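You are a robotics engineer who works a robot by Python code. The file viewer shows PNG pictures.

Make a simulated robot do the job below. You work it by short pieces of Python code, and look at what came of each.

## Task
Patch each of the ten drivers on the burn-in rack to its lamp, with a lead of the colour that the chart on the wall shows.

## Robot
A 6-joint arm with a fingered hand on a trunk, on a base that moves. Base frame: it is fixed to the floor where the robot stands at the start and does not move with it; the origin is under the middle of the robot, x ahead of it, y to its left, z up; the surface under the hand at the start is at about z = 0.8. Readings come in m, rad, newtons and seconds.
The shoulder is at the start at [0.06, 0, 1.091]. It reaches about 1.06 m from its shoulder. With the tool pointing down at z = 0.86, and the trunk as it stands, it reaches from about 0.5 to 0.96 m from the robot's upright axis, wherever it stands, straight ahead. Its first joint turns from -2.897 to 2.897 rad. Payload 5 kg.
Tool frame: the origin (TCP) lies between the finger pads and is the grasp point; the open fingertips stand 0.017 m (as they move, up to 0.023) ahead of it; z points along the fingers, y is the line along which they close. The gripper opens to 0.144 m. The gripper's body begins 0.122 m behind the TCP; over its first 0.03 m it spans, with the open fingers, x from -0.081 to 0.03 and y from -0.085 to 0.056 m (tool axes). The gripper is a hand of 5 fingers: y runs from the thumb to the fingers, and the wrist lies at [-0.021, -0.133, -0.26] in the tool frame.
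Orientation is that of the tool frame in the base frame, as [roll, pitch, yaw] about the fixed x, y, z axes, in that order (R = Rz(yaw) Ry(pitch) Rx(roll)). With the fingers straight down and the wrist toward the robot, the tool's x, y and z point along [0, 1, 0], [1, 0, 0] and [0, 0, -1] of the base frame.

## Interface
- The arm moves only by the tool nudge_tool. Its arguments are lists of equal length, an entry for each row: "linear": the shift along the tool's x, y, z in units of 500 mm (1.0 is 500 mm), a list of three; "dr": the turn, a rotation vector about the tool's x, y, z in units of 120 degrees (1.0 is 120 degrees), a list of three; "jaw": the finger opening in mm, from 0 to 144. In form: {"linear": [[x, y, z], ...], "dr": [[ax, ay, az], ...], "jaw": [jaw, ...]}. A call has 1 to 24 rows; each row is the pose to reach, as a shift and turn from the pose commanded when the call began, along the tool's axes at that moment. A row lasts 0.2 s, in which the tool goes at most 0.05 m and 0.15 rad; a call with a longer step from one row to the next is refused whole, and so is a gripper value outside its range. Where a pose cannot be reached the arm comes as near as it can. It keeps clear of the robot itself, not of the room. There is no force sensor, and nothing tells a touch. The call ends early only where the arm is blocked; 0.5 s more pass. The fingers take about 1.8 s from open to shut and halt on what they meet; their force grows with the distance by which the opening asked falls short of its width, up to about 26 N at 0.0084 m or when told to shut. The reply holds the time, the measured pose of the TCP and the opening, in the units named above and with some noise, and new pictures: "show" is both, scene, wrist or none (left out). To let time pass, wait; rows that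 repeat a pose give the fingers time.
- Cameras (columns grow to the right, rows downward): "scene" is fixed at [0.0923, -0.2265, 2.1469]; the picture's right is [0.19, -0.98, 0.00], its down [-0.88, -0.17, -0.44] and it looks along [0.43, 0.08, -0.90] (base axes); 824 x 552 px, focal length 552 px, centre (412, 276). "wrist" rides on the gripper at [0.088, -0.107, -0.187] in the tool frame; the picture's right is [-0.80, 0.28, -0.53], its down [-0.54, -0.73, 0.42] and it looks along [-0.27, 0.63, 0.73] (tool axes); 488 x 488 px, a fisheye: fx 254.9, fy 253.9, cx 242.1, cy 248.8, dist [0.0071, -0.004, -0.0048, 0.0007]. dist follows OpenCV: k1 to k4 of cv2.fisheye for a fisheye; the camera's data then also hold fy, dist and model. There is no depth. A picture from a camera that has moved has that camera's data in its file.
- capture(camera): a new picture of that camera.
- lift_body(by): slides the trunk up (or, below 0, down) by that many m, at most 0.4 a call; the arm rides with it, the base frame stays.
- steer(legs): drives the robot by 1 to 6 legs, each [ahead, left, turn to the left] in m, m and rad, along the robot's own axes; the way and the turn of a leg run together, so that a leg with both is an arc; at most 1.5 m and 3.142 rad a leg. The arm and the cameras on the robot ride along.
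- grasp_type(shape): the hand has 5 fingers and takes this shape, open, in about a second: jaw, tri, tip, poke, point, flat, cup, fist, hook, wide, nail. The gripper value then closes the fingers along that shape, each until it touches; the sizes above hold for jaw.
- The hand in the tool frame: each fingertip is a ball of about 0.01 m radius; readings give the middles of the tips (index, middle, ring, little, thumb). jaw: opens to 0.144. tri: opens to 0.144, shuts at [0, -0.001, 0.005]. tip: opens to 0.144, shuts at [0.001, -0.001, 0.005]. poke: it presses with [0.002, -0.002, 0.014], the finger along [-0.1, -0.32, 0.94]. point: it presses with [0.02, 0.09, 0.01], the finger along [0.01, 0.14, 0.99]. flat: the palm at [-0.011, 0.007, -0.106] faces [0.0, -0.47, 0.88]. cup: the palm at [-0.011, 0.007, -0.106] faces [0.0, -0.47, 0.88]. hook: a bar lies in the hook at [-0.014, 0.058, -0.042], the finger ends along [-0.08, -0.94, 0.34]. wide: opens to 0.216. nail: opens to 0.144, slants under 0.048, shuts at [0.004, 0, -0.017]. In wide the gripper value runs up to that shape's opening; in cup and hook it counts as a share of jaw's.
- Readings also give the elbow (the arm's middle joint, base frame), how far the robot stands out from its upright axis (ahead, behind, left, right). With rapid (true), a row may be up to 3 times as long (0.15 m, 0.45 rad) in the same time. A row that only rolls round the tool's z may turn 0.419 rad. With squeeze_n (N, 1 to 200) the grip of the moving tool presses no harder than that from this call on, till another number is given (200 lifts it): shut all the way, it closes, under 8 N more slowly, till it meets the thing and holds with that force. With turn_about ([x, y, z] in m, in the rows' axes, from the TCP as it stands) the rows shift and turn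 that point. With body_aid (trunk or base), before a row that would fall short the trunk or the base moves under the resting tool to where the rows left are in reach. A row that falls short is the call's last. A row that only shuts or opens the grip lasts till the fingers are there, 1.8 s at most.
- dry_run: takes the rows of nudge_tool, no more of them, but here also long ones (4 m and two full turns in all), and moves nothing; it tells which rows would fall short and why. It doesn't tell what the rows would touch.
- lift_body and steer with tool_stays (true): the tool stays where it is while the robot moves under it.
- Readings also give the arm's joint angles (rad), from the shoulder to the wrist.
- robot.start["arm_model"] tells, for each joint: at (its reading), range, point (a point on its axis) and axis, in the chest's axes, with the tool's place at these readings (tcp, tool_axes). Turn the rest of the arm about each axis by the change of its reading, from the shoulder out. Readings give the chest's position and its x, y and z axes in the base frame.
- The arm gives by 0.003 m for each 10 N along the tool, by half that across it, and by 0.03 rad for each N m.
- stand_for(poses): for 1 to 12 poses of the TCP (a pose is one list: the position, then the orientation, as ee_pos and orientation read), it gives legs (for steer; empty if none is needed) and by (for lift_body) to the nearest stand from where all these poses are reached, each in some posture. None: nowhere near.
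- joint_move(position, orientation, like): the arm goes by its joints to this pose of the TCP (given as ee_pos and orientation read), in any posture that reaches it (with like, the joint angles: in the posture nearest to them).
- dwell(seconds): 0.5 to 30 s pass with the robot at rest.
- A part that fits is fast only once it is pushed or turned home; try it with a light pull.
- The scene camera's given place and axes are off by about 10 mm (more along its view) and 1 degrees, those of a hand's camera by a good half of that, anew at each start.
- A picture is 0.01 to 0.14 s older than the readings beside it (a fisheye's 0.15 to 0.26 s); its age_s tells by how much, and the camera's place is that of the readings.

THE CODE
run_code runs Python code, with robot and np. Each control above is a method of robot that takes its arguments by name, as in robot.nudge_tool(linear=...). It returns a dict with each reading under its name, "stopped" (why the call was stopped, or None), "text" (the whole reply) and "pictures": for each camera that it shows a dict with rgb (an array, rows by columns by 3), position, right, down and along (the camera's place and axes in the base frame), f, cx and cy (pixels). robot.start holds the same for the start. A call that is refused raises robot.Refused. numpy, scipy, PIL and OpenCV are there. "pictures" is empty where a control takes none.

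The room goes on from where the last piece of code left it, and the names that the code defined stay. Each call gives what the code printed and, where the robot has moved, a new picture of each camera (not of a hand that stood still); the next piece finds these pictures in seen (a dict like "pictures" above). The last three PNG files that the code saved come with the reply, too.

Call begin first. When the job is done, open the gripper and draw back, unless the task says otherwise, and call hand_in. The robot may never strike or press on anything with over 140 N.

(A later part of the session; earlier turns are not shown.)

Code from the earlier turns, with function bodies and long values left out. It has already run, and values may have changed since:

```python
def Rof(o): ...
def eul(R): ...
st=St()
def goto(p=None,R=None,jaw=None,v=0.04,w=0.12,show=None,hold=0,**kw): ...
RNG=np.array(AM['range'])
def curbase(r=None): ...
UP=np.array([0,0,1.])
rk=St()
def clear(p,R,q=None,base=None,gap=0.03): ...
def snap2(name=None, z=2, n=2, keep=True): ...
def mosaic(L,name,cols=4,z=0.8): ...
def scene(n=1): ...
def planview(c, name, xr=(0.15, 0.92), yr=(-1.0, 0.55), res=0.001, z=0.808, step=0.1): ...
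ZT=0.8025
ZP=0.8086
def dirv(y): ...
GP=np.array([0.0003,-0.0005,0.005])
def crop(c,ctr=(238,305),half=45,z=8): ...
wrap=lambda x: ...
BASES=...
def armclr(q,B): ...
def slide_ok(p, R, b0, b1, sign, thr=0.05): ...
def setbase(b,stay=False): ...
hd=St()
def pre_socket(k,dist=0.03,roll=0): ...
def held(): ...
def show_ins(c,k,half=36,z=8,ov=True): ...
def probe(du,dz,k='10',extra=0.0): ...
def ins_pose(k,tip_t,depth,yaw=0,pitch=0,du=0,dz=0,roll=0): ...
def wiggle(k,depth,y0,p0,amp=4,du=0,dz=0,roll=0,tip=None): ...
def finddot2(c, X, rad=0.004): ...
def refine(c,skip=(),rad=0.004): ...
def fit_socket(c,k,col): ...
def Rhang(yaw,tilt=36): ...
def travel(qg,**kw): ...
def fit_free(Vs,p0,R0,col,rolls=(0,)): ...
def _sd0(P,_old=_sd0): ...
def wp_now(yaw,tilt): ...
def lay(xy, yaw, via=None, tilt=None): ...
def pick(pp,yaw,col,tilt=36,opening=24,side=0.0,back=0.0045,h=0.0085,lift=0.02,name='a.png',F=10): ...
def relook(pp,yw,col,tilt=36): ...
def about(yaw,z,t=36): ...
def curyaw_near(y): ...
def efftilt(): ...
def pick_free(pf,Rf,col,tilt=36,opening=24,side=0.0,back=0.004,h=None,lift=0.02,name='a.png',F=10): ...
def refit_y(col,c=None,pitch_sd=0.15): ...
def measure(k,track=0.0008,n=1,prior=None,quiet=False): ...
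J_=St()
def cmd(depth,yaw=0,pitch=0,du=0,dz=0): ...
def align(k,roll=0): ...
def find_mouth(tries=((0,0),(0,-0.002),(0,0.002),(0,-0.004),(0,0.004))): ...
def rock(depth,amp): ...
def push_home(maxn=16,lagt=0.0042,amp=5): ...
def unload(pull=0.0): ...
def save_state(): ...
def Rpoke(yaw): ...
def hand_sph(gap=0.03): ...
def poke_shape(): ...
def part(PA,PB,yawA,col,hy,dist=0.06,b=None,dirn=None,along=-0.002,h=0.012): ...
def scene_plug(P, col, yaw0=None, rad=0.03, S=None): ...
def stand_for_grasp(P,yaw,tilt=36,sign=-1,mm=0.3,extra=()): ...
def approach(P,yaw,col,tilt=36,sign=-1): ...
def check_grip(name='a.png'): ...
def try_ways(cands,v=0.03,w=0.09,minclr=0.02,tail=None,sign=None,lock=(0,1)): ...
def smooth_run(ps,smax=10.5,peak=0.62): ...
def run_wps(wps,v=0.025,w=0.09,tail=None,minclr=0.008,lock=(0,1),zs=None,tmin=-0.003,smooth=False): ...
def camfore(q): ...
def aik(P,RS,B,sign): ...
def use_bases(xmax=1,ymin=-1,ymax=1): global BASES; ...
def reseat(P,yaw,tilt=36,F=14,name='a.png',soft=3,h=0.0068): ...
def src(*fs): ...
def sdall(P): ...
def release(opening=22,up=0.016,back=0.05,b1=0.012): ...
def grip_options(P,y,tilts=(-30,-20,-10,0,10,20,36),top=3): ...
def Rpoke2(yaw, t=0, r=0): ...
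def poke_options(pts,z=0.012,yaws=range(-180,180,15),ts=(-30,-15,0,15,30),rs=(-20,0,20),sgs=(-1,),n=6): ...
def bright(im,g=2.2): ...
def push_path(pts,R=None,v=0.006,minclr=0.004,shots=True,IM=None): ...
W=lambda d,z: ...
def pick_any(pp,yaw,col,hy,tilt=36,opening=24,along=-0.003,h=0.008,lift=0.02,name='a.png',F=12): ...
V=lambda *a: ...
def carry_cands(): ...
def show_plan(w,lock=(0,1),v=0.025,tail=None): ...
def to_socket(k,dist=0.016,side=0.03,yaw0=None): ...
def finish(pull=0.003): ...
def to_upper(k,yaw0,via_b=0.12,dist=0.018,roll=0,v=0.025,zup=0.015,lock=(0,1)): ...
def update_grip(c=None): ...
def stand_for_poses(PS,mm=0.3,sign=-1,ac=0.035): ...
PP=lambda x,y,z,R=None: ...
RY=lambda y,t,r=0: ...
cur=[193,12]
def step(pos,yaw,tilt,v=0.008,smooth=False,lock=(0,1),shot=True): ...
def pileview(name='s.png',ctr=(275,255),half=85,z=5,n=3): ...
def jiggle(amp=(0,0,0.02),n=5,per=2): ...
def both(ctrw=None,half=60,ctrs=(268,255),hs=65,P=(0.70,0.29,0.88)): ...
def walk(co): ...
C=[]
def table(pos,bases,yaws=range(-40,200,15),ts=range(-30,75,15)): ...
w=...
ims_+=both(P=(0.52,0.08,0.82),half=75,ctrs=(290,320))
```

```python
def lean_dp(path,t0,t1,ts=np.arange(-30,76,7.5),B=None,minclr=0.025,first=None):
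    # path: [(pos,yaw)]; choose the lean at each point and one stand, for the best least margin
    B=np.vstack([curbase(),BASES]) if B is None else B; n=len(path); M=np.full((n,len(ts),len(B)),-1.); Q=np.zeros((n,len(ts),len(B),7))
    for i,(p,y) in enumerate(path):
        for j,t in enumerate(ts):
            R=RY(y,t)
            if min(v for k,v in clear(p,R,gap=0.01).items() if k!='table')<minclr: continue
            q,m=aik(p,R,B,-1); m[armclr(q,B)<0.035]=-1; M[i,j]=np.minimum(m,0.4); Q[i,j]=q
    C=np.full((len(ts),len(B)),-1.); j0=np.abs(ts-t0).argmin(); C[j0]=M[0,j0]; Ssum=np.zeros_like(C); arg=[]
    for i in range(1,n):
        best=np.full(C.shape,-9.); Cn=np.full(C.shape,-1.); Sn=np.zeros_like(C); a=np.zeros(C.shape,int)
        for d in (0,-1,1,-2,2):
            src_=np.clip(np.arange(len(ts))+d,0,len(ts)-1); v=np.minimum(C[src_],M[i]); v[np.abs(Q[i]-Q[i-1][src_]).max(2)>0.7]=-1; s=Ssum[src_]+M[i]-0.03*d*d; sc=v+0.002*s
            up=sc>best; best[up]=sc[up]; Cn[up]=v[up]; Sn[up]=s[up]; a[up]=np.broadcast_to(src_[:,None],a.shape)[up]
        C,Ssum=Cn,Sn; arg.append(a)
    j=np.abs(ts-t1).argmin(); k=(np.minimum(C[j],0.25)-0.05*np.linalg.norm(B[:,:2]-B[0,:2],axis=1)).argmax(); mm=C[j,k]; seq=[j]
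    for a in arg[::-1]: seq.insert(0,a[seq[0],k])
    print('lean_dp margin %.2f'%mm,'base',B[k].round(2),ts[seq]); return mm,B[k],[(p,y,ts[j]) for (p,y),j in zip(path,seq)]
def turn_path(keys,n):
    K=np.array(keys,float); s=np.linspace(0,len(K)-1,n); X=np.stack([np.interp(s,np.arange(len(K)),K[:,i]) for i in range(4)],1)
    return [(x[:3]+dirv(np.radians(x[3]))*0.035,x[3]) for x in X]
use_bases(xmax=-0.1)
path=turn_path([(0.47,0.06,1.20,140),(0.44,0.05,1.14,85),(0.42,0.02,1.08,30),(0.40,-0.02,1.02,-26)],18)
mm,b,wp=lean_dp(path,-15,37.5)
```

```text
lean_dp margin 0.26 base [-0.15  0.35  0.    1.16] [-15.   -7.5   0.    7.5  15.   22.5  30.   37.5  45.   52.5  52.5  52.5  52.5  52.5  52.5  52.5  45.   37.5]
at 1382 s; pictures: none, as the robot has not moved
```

```python
cur[:]=[140,-25]
step((0.455,0.085,1.27),140,-20,v=0.006,shot=False); step(tuple(wp[0][0]),140,-15,v=0.008,shot=False)
print(slide_ok(st.p,st.R,curbase(),b,-1)); assert slide_ok(st.p,st.R,curbase(),b,-1)
setbase(b,True); ims_=both(P=(0.47,0.05,0.82),half=85,ctrs=(320,370),hs=80)
run_wps([wp_now(140,-15)]+wp[1:],v=0.02,lock=(99,0)); cur[:]=wp[-1][1:]; ims_+=both(P=(0.43,0.02,0.82),half=85,ctrs=(320,370),hs=80)
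mosaic(ims_,'a.png',cols=4,z=0.75)
```

```text
plan ((0.01, 0.3), []) 13 {}
plan ((0.0, 0.3), []) 9 {}
True
  tool moved by [-0.0002 -0.0008 -0.0005] base [-0.1499  0.3493  0.0006  1.16  ]
plan ((0.2, 0.3), []) 56 {}
at 1408 s; pictures: scene, wrist, a.png
```

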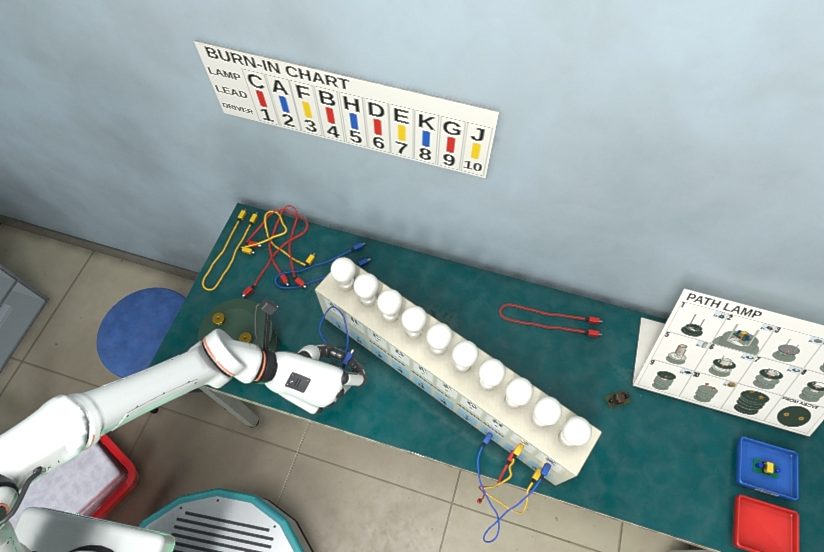

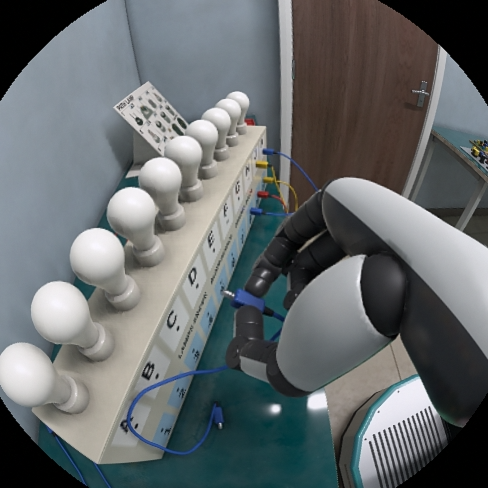

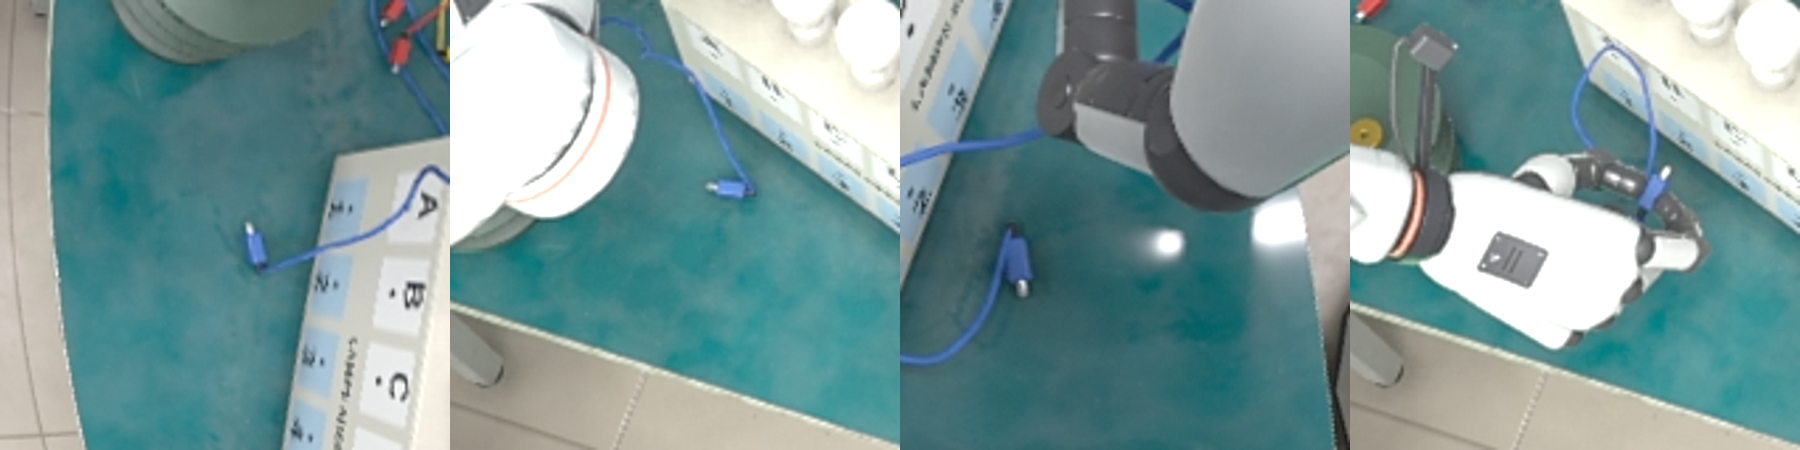

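```python
ims_=[]
step((0.38,-0.12,0.95),-26,36,v=0.012,shot=False); step((0.37,-0.20,0.88),-26,36,v=0.012,shot=False)
c=snap2('w.png'); S=scene(2); planview(S,'s.png',xr=(0.2,0.75),yr=(-0.45,0.35),res=0.0008)
```

```text
plan ((0.0, 0.3), []) 11 {}
plan ((0.03, 0.3), []) 9 {}
at 1415 s; pictures: scene, wrist, w.png, s.png
```

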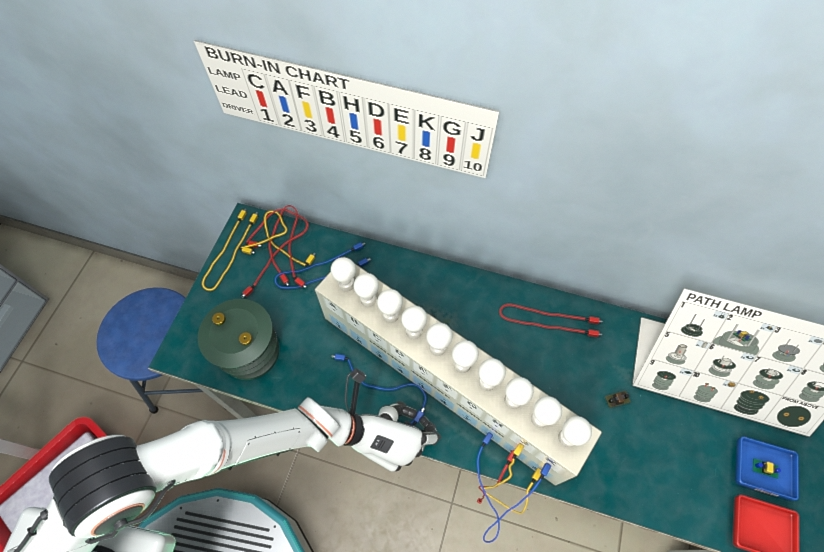

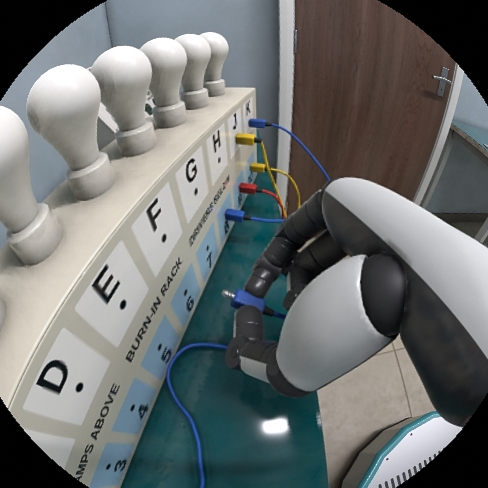

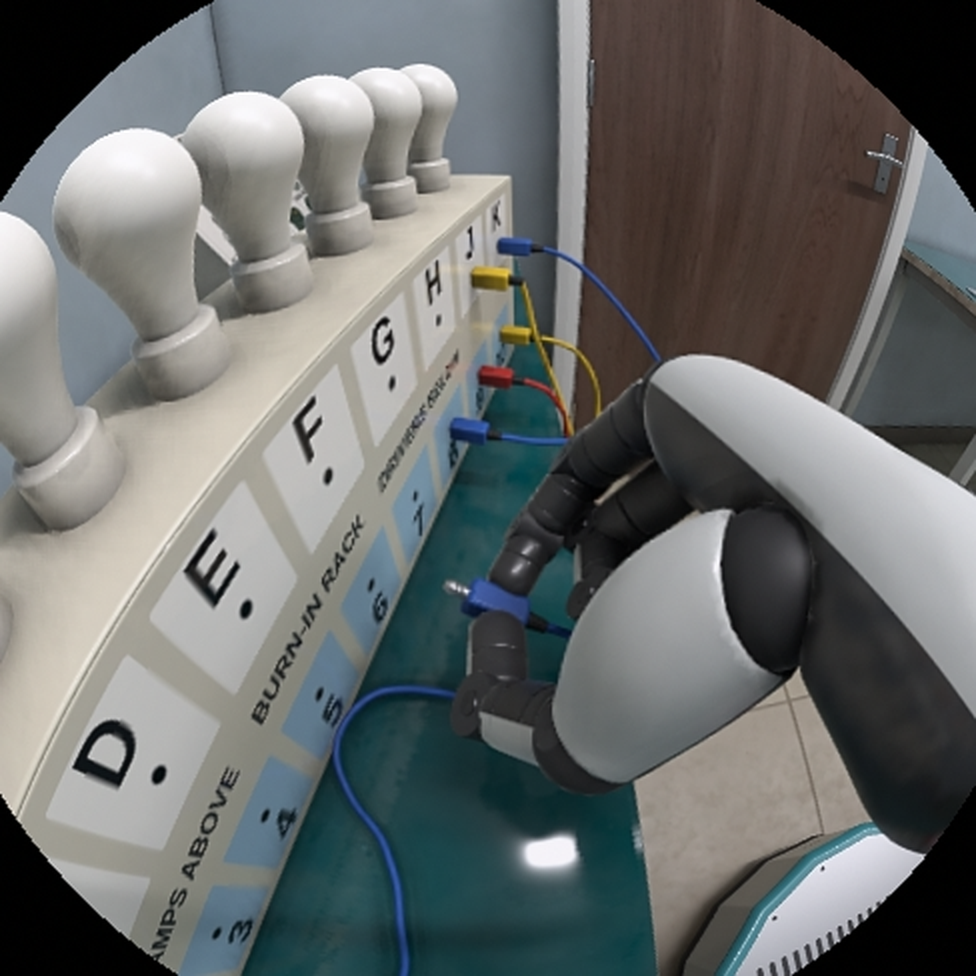

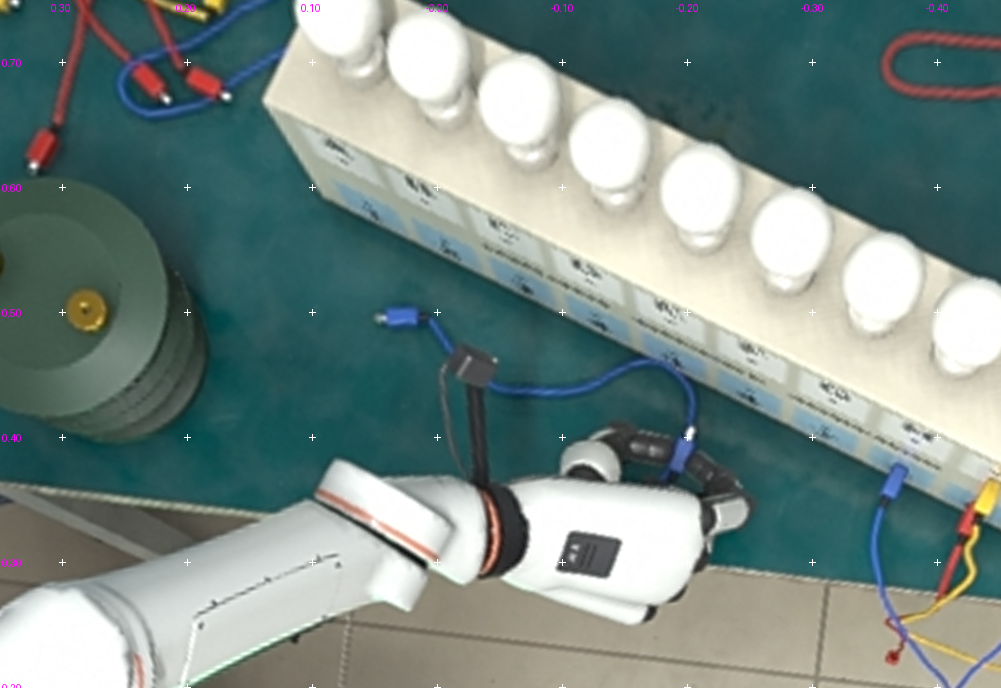

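```python
use_bases(xmax=-0.35)
w=[wp_now(-26,36),(V(0.25,-0.17,0.87),-26,36),(V(0.10,-0.10,0.86),-20,36)]
show_plan(w); run_wps(w,v=0.015); cur[:]=[-20,36]
c=snap2('w.png'); S=scene(2); planview(S,'s.png',xr=(0.2,0.75),yr=(-0.45,0.35),res=0.0008)
```

```text
12 ((1.39, 0.3), [(0, [0.35, -0.19, 0.88], [-0.4, 0.35, 0.0, 1.16])]) {}
plan ((1.39, 0.3), [(0, [-0.4, 0.35, 0.0, 1.16])]) 21 {}
  tool moved by [0.0014 0.0012 0.0015] base [-0.4006  0.3523  0.0015  1.1613]
at 1427 s; pictures: scene, wrist, w.png, s.png
```

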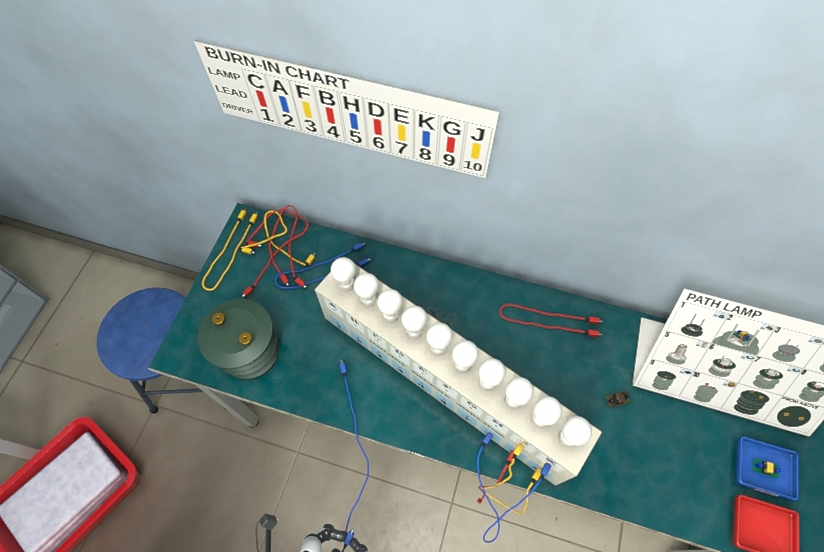

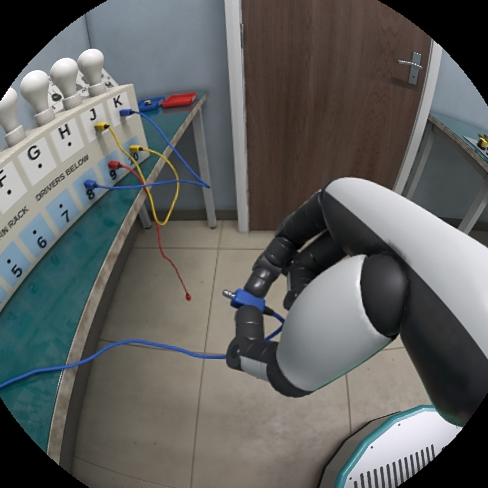

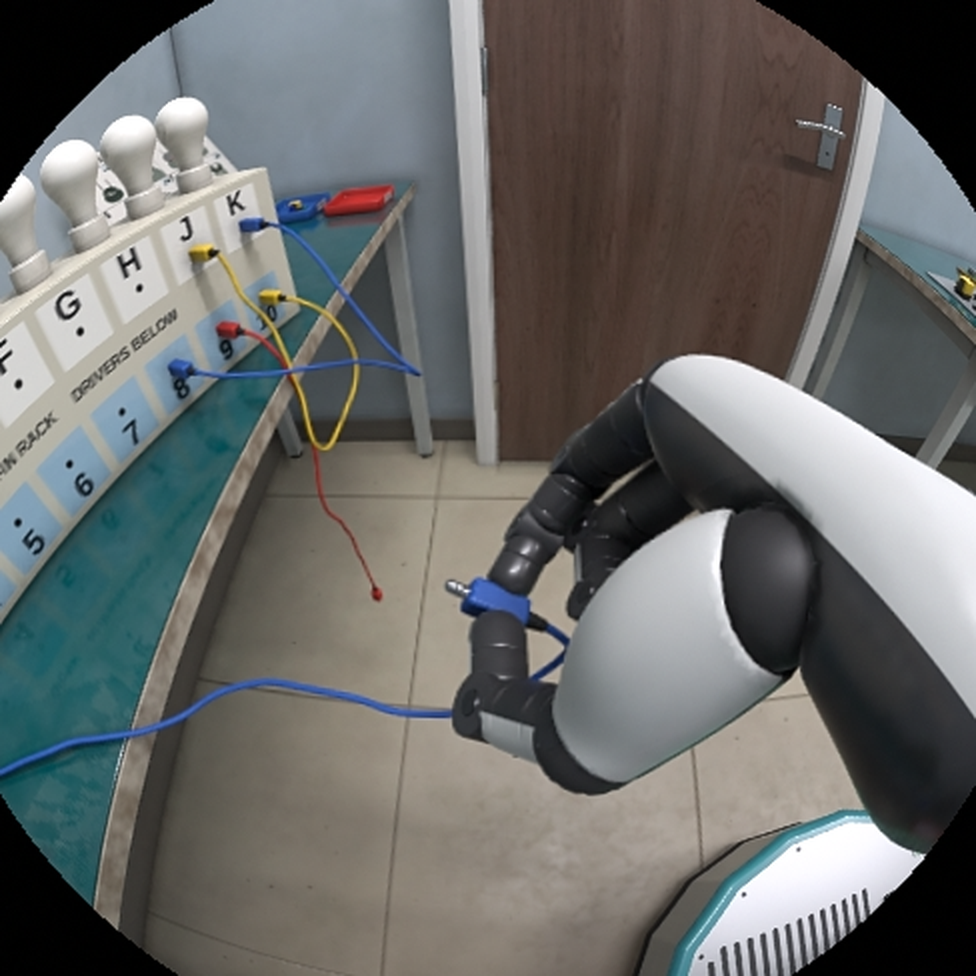

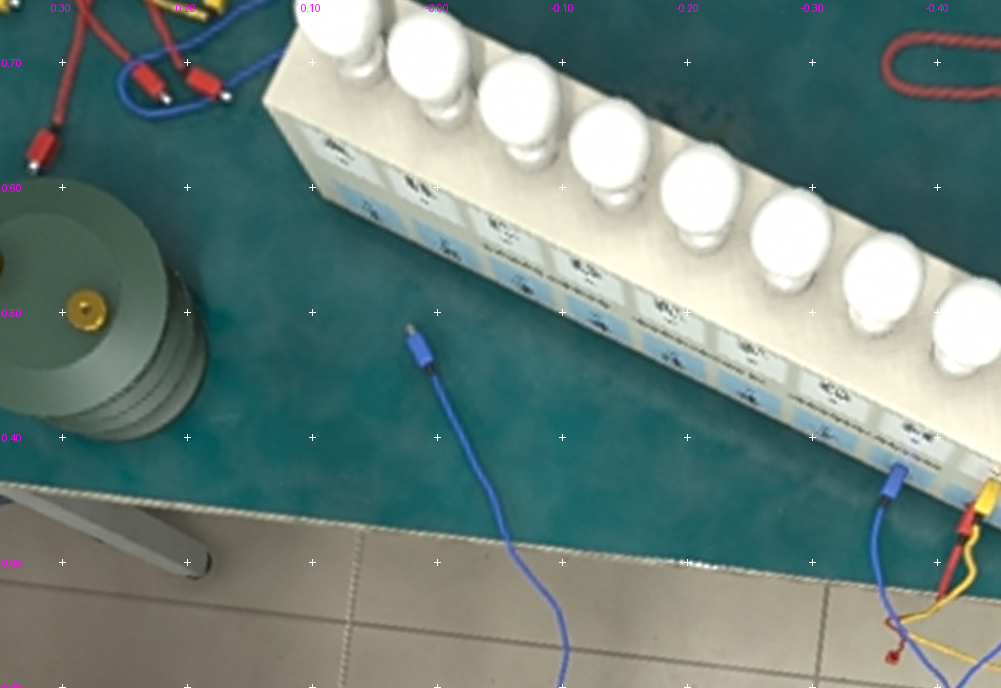

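```python
def flatten(P,yaw,tilt=36,h=0.0085,run=0.02,via=None,shots=True):
    Rf=RY(yaw,tilt); dv=dirv(np.radians(yaw)); pf=V(P[0],P[1],ZT+h)-Rf@GP; out=[]
    run_wps([wp_now(*cur)]+(via or [])+[(pf+UP*0.035-dv*run,yaw,tilt)],v=0.012,tail=[pf],tmin=-0.004); cur[:]=[yaw,tilt]
    goto(jaw=0,hold=2,squeeze_n=3); out.append(crop(snap2(n=1),(245,305),half=70,z=4))
    goto(pf+UP*0.012-dv*run*0.4,v=0.003,hold=1); out.append(crop(snap2(n=1),(245,305),half=70,z=4))
    goto(pf+UP*0.001,v=0.002,hold=2); out.append(crop(snap2(n=1),(245,305),half=70,z=4)); print(st.err, held())
    mosaic([bright(x,1.6) for x in out],'a.png',cols=3,z=0.8); hd.pg=pf
flatten((0.395,-0.155),-26,via=[(V(0.25,-0.16,0.85),-26,36)])
```

```text
plan ((0.01, 0.3), []) 26 {'table': 0.035}
[-0.0022  0.0012  0.0017] 0.027973380203329023
at 1441 s; pictures: scene, wrist, a.png
```

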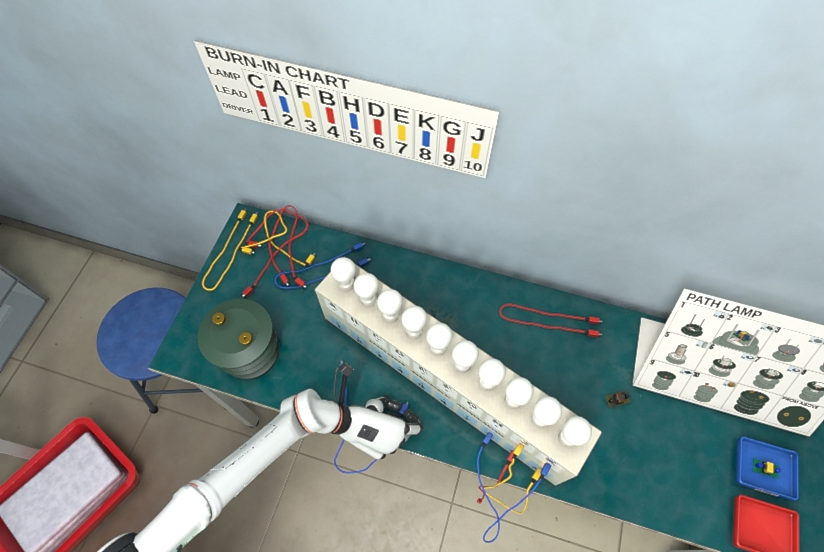

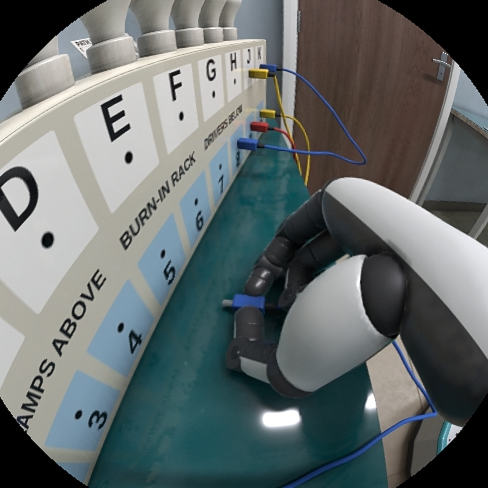

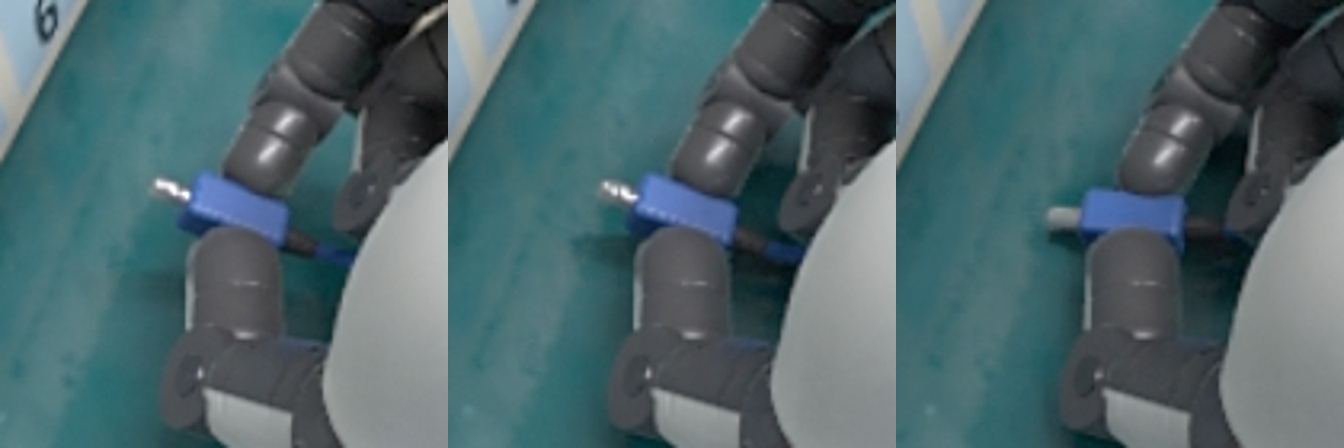

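```python
def regrip(P,yaw,col,F=12):
    goto(jaw=24,hold=2); goto(st.p+UP*0.012,v=0.004); pp,yw,e=relook(V(P[0],P[1],ZP),np.radians(yaw),col)
    if abs(wrap(yw-np.radians(yaw)))>0.25: pp,yw,e=relook(pp,yw,col)
    assert e<1.3; pick(pp,yw,col,h=0.008,F=F); cur[:]=[np.degrees(yw),36]
regrip((0.396,-0.155),-26,'b')
```

```text
plug [ 0.3944 -0.1578  0.8086] yaw -4.7 fit 0.52 moved [-0.0016 -0.0028]
plug [ 0.394  -0.1577  0.8086] yaw -4.3 fit 0.48 moved [-0.0004  0.0001]
in hand [ 0.0068 -0.003  -0.0115] [-1.8  1.7  3.6] fit 1.08 balls in plug axes [-0.0046 -0.0162  0.0016] [-0.0052  0.0142  0.0039]
zerr 0.0011 gap 0.0079 0.0078 lifted [ 0.0064 -0.0027 -0.0114] [-3.   1.4  3.5] fit 1.09 tip [ 0.0218 -0.0039  0.0003]
at 1456 s; pictures: scene, wrist, a.png
```

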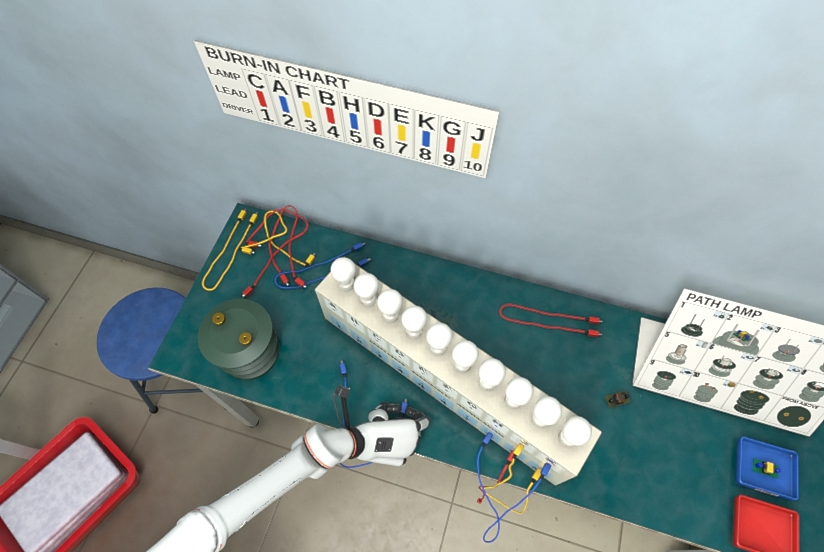

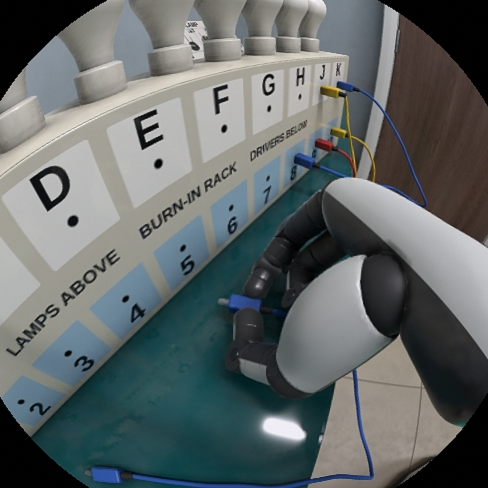

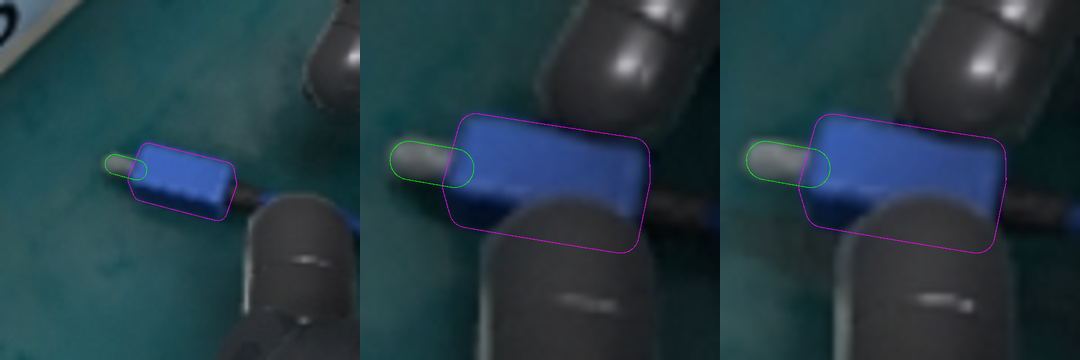

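```python
use_bases(xmax=-0.15); to_socket('5',side=0.0,yaw0=-4)
update_grip(); align('5'); ok=find_mouth(); print(ok)
if ok: finish()
else: mosaic(J_.ims,'a.png',cols=3,z=1)
```

```text
plan ((1.1, 0.3), [(3, [-0.35, 0.35, 0.0, 1.16])]) 7 {'table': 0.025, 'rack': 0.035}
  tool moved by [-0.0014  0.0006  0.0001] base [-0.3492  0.3503 -0.0001  1.1621]
grip: shift [ 0.1  0.3 -0.1] turn [1.5 0.9 1.5] fit 0.88 lean 38.4
5 pin(u,n,z) [ -0.9 -14.9  -0.4] yaw,pitch [-4.5 -2.4] slip -0.1 fit 0.88 dots 11 lag 0.4
5 pin(u,n,z) [  0.1 -11.    1. ] yaw,pitch [1.9 0.6] slip 0.2 fit 0.93 dots 10 lag -0.3
5 pin(u,n,z) [ 1.9 -5.8 -0.3] yaw,pitch [2.5 0.2] slip 0.1 fit 0.97 dots 9 lag 0.0
(0, 0) 5 pin(u,n,z) [-0.3 -0.5  0.5] yaw,pitch [-1.3  0.4] slip -0.5 fit 0.95 dots 9 lag -0.3
True
  d 4.0 5 pin(u,n,z) [-0.4  1.7  0.3] yaw,pitch [-1.6  0.2] slip -0.9 fit 0.81 dots 6 lag 0.2
  d 5.6 5 pin(u,n,z) [-0.1  3.4  0.3] yaw,pitch [-0.6  0.3] slip -0.7 fit 0.80 dots 8 lag 0.6
  d 7.2 5 pin(u,n,z) [0.2 5.6 0.6] yaw,pitch [2.6 0.3] slip -0.4 fit 1.08 dots 7 lag 1.4
  d 8.8 5 pin(u,n,z) [-0.1  6.2  0.5] yaw,pitch [0.7 0.2] slip -0.6 fit 1.28 dots 8 lag 1.5
  d 10.4 5 pin(u,n,z) [-0.4  6.3  0.5] yaw,pitch [-1.3 -0. ] slip -1.2 fit 1.36 dots 7 lag 2.7
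  d 12.0 5 pin(u,n,z) [-0.5  6.1  0.9] yaw,pitch [-0.4  0.3] slip -2.9 fit 1.28 dots 7 lag 1.5
pull 5 pin(u,n,z) [-0.4  6.1  1.3] yaw,pitch [0.8 0.5] slip -1.8 fit 1.33 dots 6 lag -2.6
{'rack': 0.022}
5 gap to face 0.8 mm roll,pitch,yaw [ 1.2  1.1 -0.2] fit 0.89 dots ['C', '3', 'D', '4', 'E', 'F', '6', 'G', '7', 'H']
at 1502 s; pictures: scene, wrist, a.png
```

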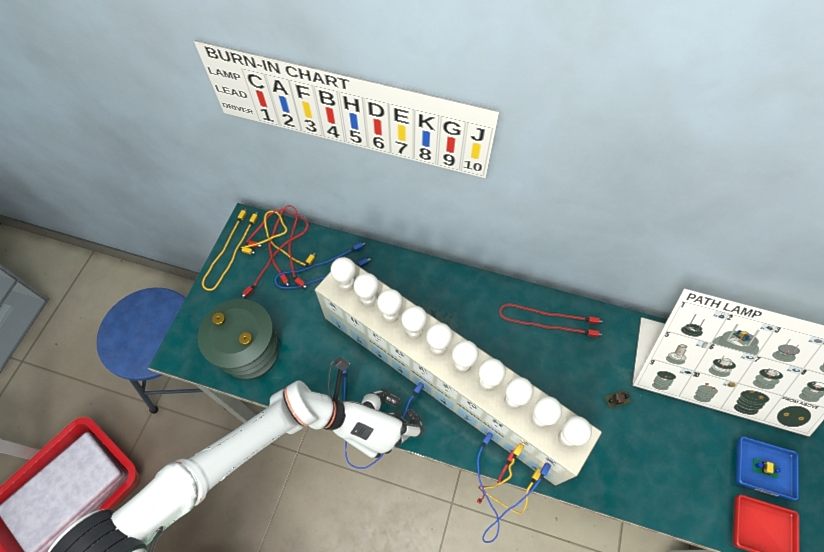

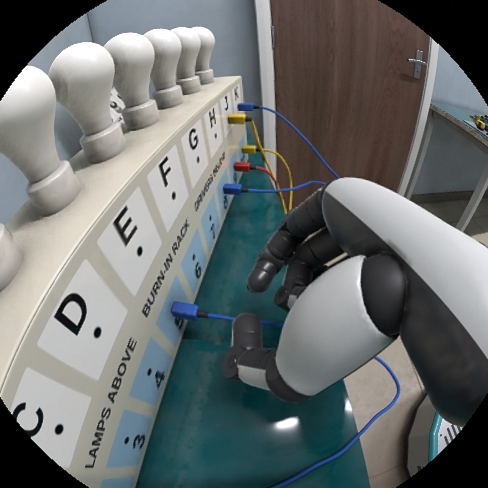

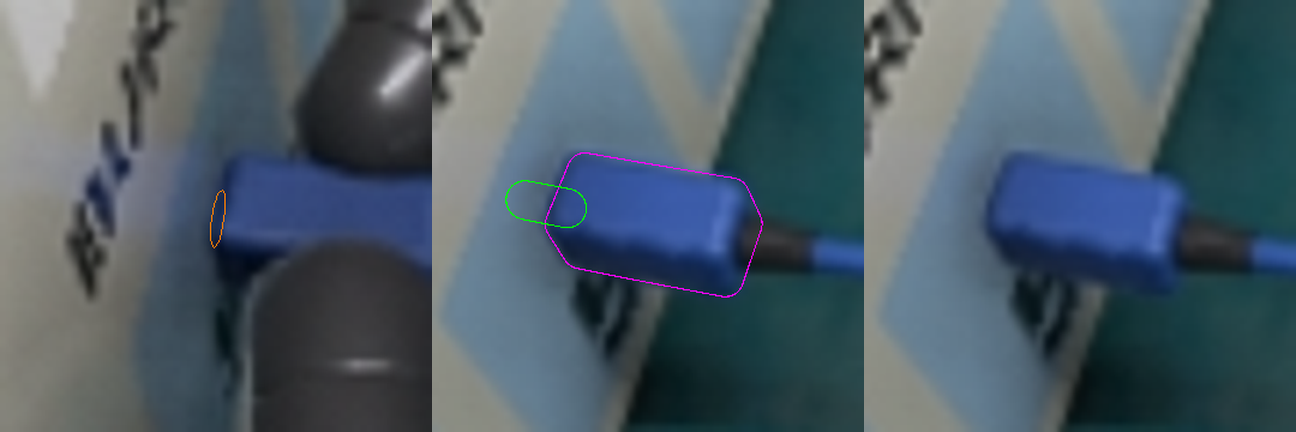

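```python
goto(st.p-rk.n*0.01+UP*0.07,v=0.015)
S=scene(2); pp,yw=scene_plug(V(0.47,0.015,ZP),'b',S=S)
pp,yw,e=approach(pp,yw,'b')
if e<1.2: pick(pp,yw,'b',h=0.008,F=14)
```

```text
scene: [0.4683 0.0132 0.8086] yaw 26 fit 0.34
stand [-0.15  0.25  0.    1.16] 0.31 {'table': -0.0, 'rack': 0.038}
plug [0.4674 0.0132 0.8086] yaw 25.4 fit 0.47 moved [-0.0009  0.    ]
pressed on: height error 0.0022 -> 0.0019
in hand [ 0.006  -0.0019 -0.0107] [-2.9 -0.2 -4.1] fit 0.93 balls in plug axes [-0.0026 -0.016   0.0029] [-0.008   0.0146  0.0043]
zerr 0.0022 gap 0.0098 0.0089 lifted [ 0.0061 -0.0019 -0.0103] [-0.7 -0.2 -3.1] fit 0.90 tip [ 0.0218 -0.0009  0.0009]
at 1525 s; pictures: scene, wrist, a.png
```

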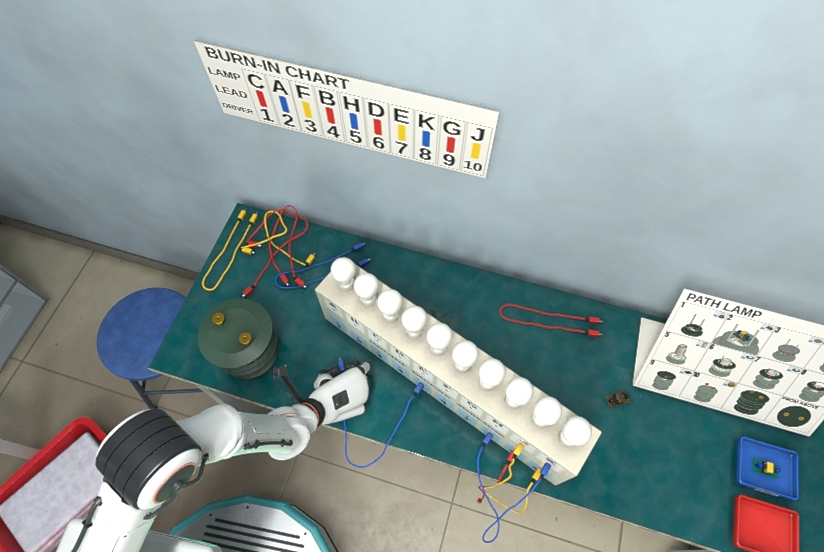

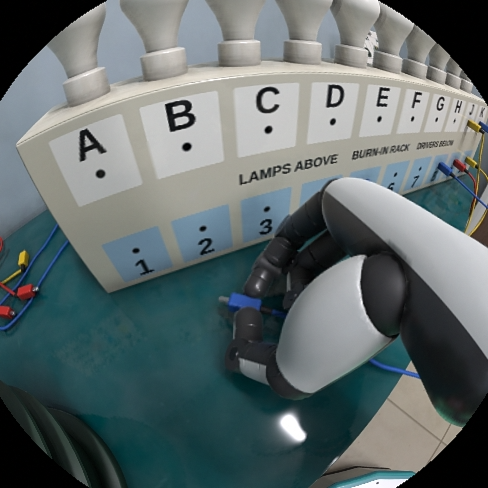

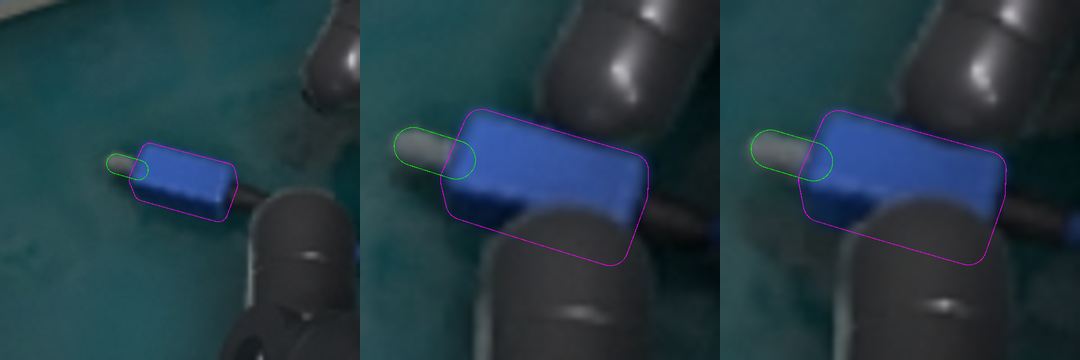

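```python
def plug(k,roll=0):
    update_grip(); cl=clear(*pre_socket(k,-0.009,roll),gap=0.01); print({a:b for a,b in cl.items() if b<0.04}); assert hd.tilt>28
    align(k,roll); ok=find_mouth(); print('mouth',ok)
    if ok: return finish()
    mosaic(J_.ims,'a.png',cols=3,z=1); return False
to_upper('H',25,via_b=0.10); plug('H')
```

```text
plan ((0.76, 0.2), []) 24 {'table': 0.032, 'rack': 0.038, 'plugs': 0.019}
grip: shift [ 1.1  0.1 -0.4] turn [ 0.9 -5.   2.3] fit 0.92 lean 30.8
{'rack': 0.011, 'lamps': 0.037, 'plugs': 0.013}
H pin(u,n,z) [  0.3 -17.4   0.4] yaw,pitch [-0.5  5.4] slip 0.0 fit 0.91 dots 5 lag -0.2
H pin(u,n,z) [  1.3 -12.7   0.4] yaw,pitch [0.6 0.1] slip -0.5 fit 0.85 dots 3 lag 0.6
H pin(u,n,z) [ 0.6 -7.1  0.2] yaw,pitch [0.6 0.3] slip -0.4 fit 0.93 dots 3 lag -0.3
(0, 0) H pin(u,n,z) [ 0.2 -1.1  0.3] yaw,pitch [2.5 0.3] slip -1.2 fit 0.82 dots 2 lag 0.5
mouth True
  d 4.0 H pin(u,n,z) [0.1 1.4 0.9] yaw,pitch [0.5 0.6] slip -1.4 fit 0.83 dots 2 lag 1.6
  d 5.6 H pin(u,n,z) [0.3 2.1 0.7] yaw,pitch [-0.8  0.5] slip -1.6 fit 0.74 dots 2 lag 2.3
  d 7.2 H pin(u,n,z) [0.4 3.7 0.3] yaw,pitch [0.  0.5] slip -1.6 fit 0.85 dots 2 lag 2.3
  d 8.8 H pin(u,n,z) [0.4 5.7 0.3] yaw,pitch [-0.4  0.4] slip -1.7 fit 0.94 dots 2 lag 0.0
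  d 10.4 H pin(u,n,z) [ 0.5  6.5 -0. ] yaw,pitch [1.  0.3] slip -1.6 fit 1.50 dots 2 lag 2.8
  d 12.0 H pin(u,n,z) [ 0.2  6.7 -0.3] yaw,pitch [-0.6  0.6] slip -2.0 fit 1.43 dots 2 lag 4.0
  d 13.6 few dots 1
H pin(u,n,z) [ 0.3  4.7 -5. ] yaw,pitch [-9.8  0.3] slip -0.0 fit 0.81 dots 0 lag 9.7
odd
NOT HOME
at 1564 s; pictures: scene, wrist, a.png
```

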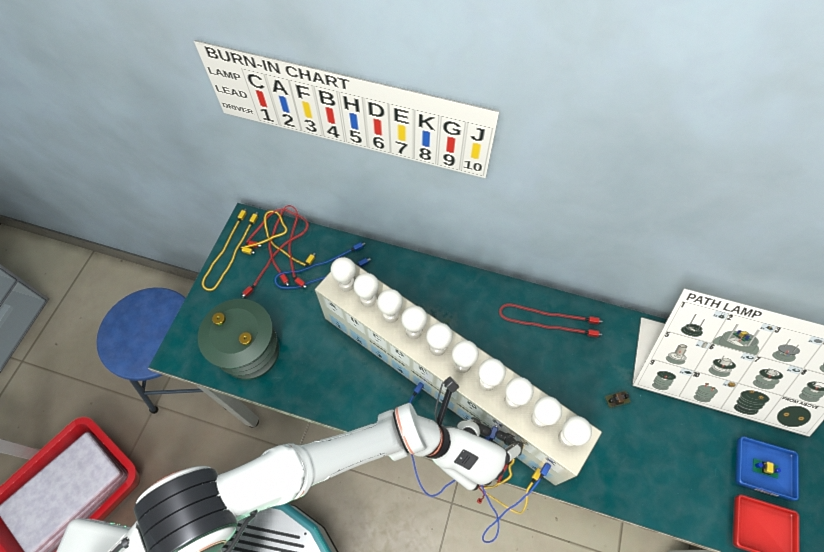

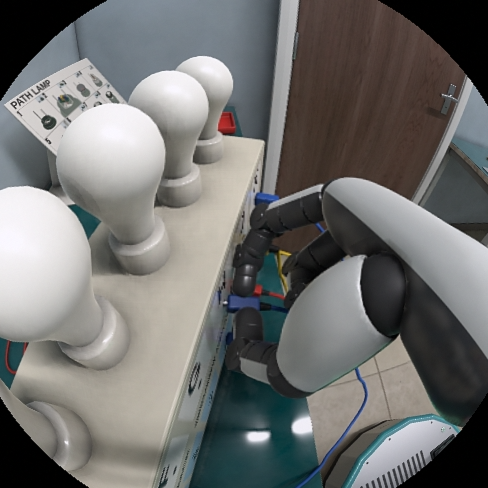

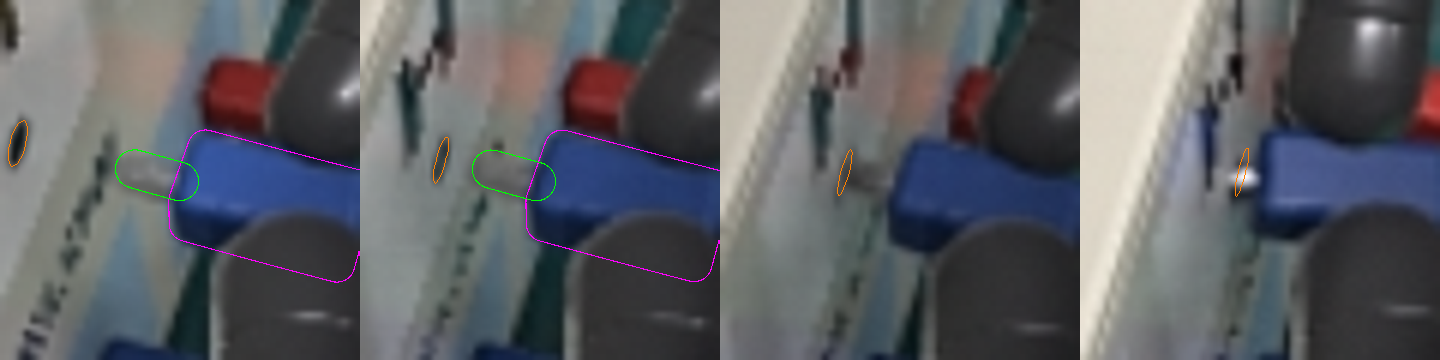

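```python
print(st.last['text'][:900]); print(np.array(st.last['fingertips'])); print('cmd',st.p,eul(st.R),'err',st.err)
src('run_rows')
c=snap2(n=3); print(c['raw'][0],st.p,c['gap'],c['tips'])
mosaic([bright(crop(c,(245,290),half=50,z=8),1.5)],'a.png',cols=1,z=1)
```

```text
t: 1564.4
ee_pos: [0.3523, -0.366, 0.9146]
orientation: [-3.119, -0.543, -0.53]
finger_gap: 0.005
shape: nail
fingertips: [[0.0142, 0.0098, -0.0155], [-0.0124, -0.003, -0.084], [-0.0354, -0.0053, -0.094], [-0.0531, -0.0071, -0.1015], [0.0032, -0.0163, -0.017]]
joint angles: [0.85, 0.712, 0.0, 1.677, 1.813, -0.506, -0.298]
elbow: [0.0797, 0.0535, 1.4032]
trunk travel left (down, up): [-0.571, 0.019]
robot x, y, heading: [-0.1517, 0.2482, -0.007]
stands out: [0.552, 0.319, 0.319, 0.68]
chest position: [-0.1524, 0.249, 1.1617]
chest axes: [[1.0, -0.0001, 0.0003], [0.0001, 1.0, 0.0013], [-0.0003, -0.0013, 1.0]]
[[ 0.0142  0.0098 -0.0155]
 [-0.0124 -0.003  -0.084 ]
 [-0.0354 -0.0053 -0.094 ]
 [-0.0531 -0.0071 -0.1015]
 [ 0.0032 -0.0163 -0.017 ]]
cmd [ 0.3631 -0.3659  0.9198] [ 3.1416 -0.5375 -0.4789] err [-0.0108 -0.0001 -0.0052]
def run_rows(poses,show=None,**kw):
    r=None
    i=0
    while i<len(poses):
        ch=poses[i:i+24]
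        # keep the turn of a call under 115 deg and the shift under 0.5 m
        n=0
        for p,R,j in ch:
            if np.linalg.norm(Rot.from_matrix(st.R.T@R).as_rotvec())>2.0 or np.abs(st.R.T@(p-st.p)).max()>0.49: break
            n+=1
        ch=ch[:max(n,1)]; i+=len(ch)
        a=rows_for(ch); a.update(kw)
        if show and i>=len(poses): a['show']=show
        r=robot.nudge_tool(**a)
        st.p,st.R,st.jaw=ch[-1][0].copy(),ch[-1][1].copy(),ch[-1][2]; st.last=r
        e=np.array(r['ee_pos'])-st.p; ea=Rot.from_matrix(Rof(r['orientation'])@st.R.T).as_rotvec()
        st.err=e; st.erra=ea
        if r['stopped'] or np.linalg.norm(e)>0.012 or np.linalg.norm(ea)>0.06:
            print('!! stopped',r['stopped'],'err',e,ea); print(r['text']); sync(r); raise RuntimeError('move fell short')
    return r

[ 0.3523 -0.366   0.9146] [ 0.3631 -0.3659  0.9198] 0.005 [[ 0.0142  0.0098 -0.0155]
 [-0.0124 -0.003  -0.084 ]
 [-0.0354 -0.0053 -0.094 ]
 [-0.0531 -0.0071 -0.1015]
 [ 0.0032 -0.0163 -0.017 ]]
at 1566 s; pictures: scene, wrist, a.png
```

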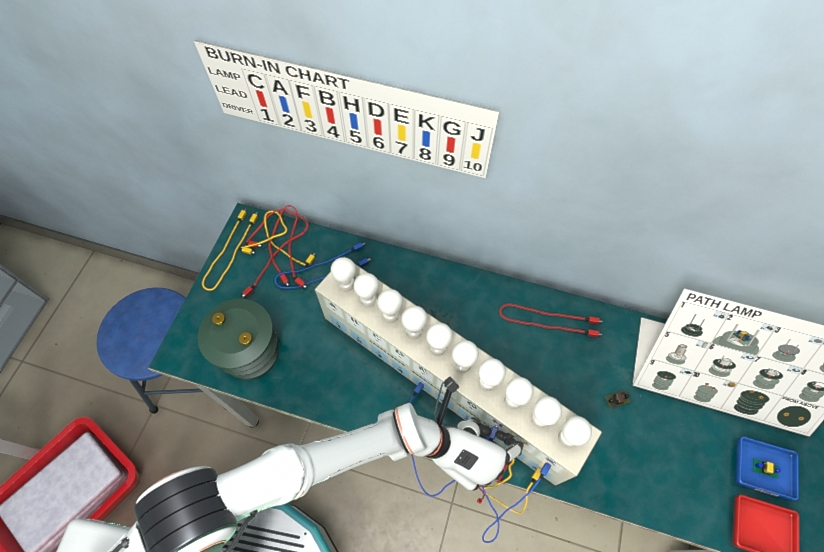

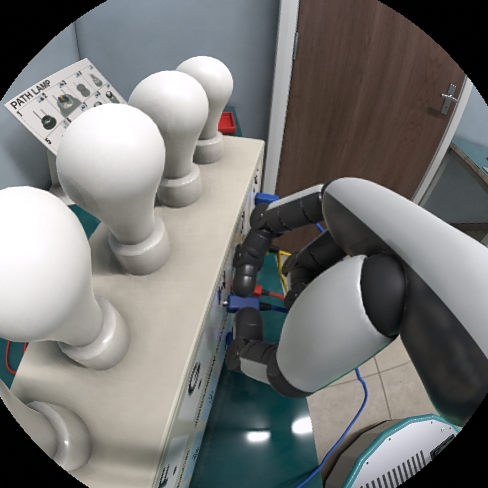

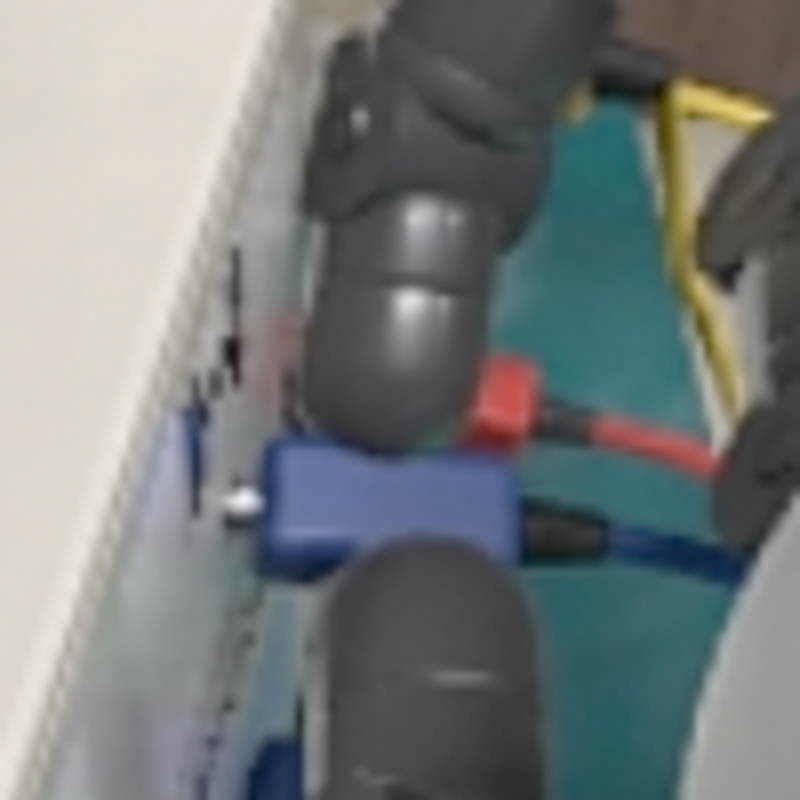

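```python
pm=c['raw'][0]; Rm=Rof(st.last['orientation'])
goto(st.p+(pm-st.p)*0.6,v=0.003,hold=1); print(st.err,st.last['fingertips'][0])
goto(pm-rk.n*0.0005+UP*0.002,v=0.003,hold=1); print(st.err,st.last['fingertips'][0]); ims_=[bright(crop(snap2(n=1),(245,290),half=50,z=6),1.5)]
goto(jaw=0,hold=4,squeeze_n=6); print(st.err,st.last['fingertips'][0],st.last['finger_gap']); ims_.append(bright(crop(snap2(n=1),(245,290),half=50,z=6),1.5))
mosaic(ims_,'a.png',cols=2,z=1)
```

```text
[-0.0048 -0.     -0.0024] [0.0155, 0.0091, -0.0161]
[-0.0013 -0.001  -0.0012] [0.0164, 0.0106, -0.0151]
[ 0.0024 -0.0014  0.0018] [0.0056, 0.011, -0.0162] 0.006
at 1570 s; pictures: scene, wrist, a.png
```

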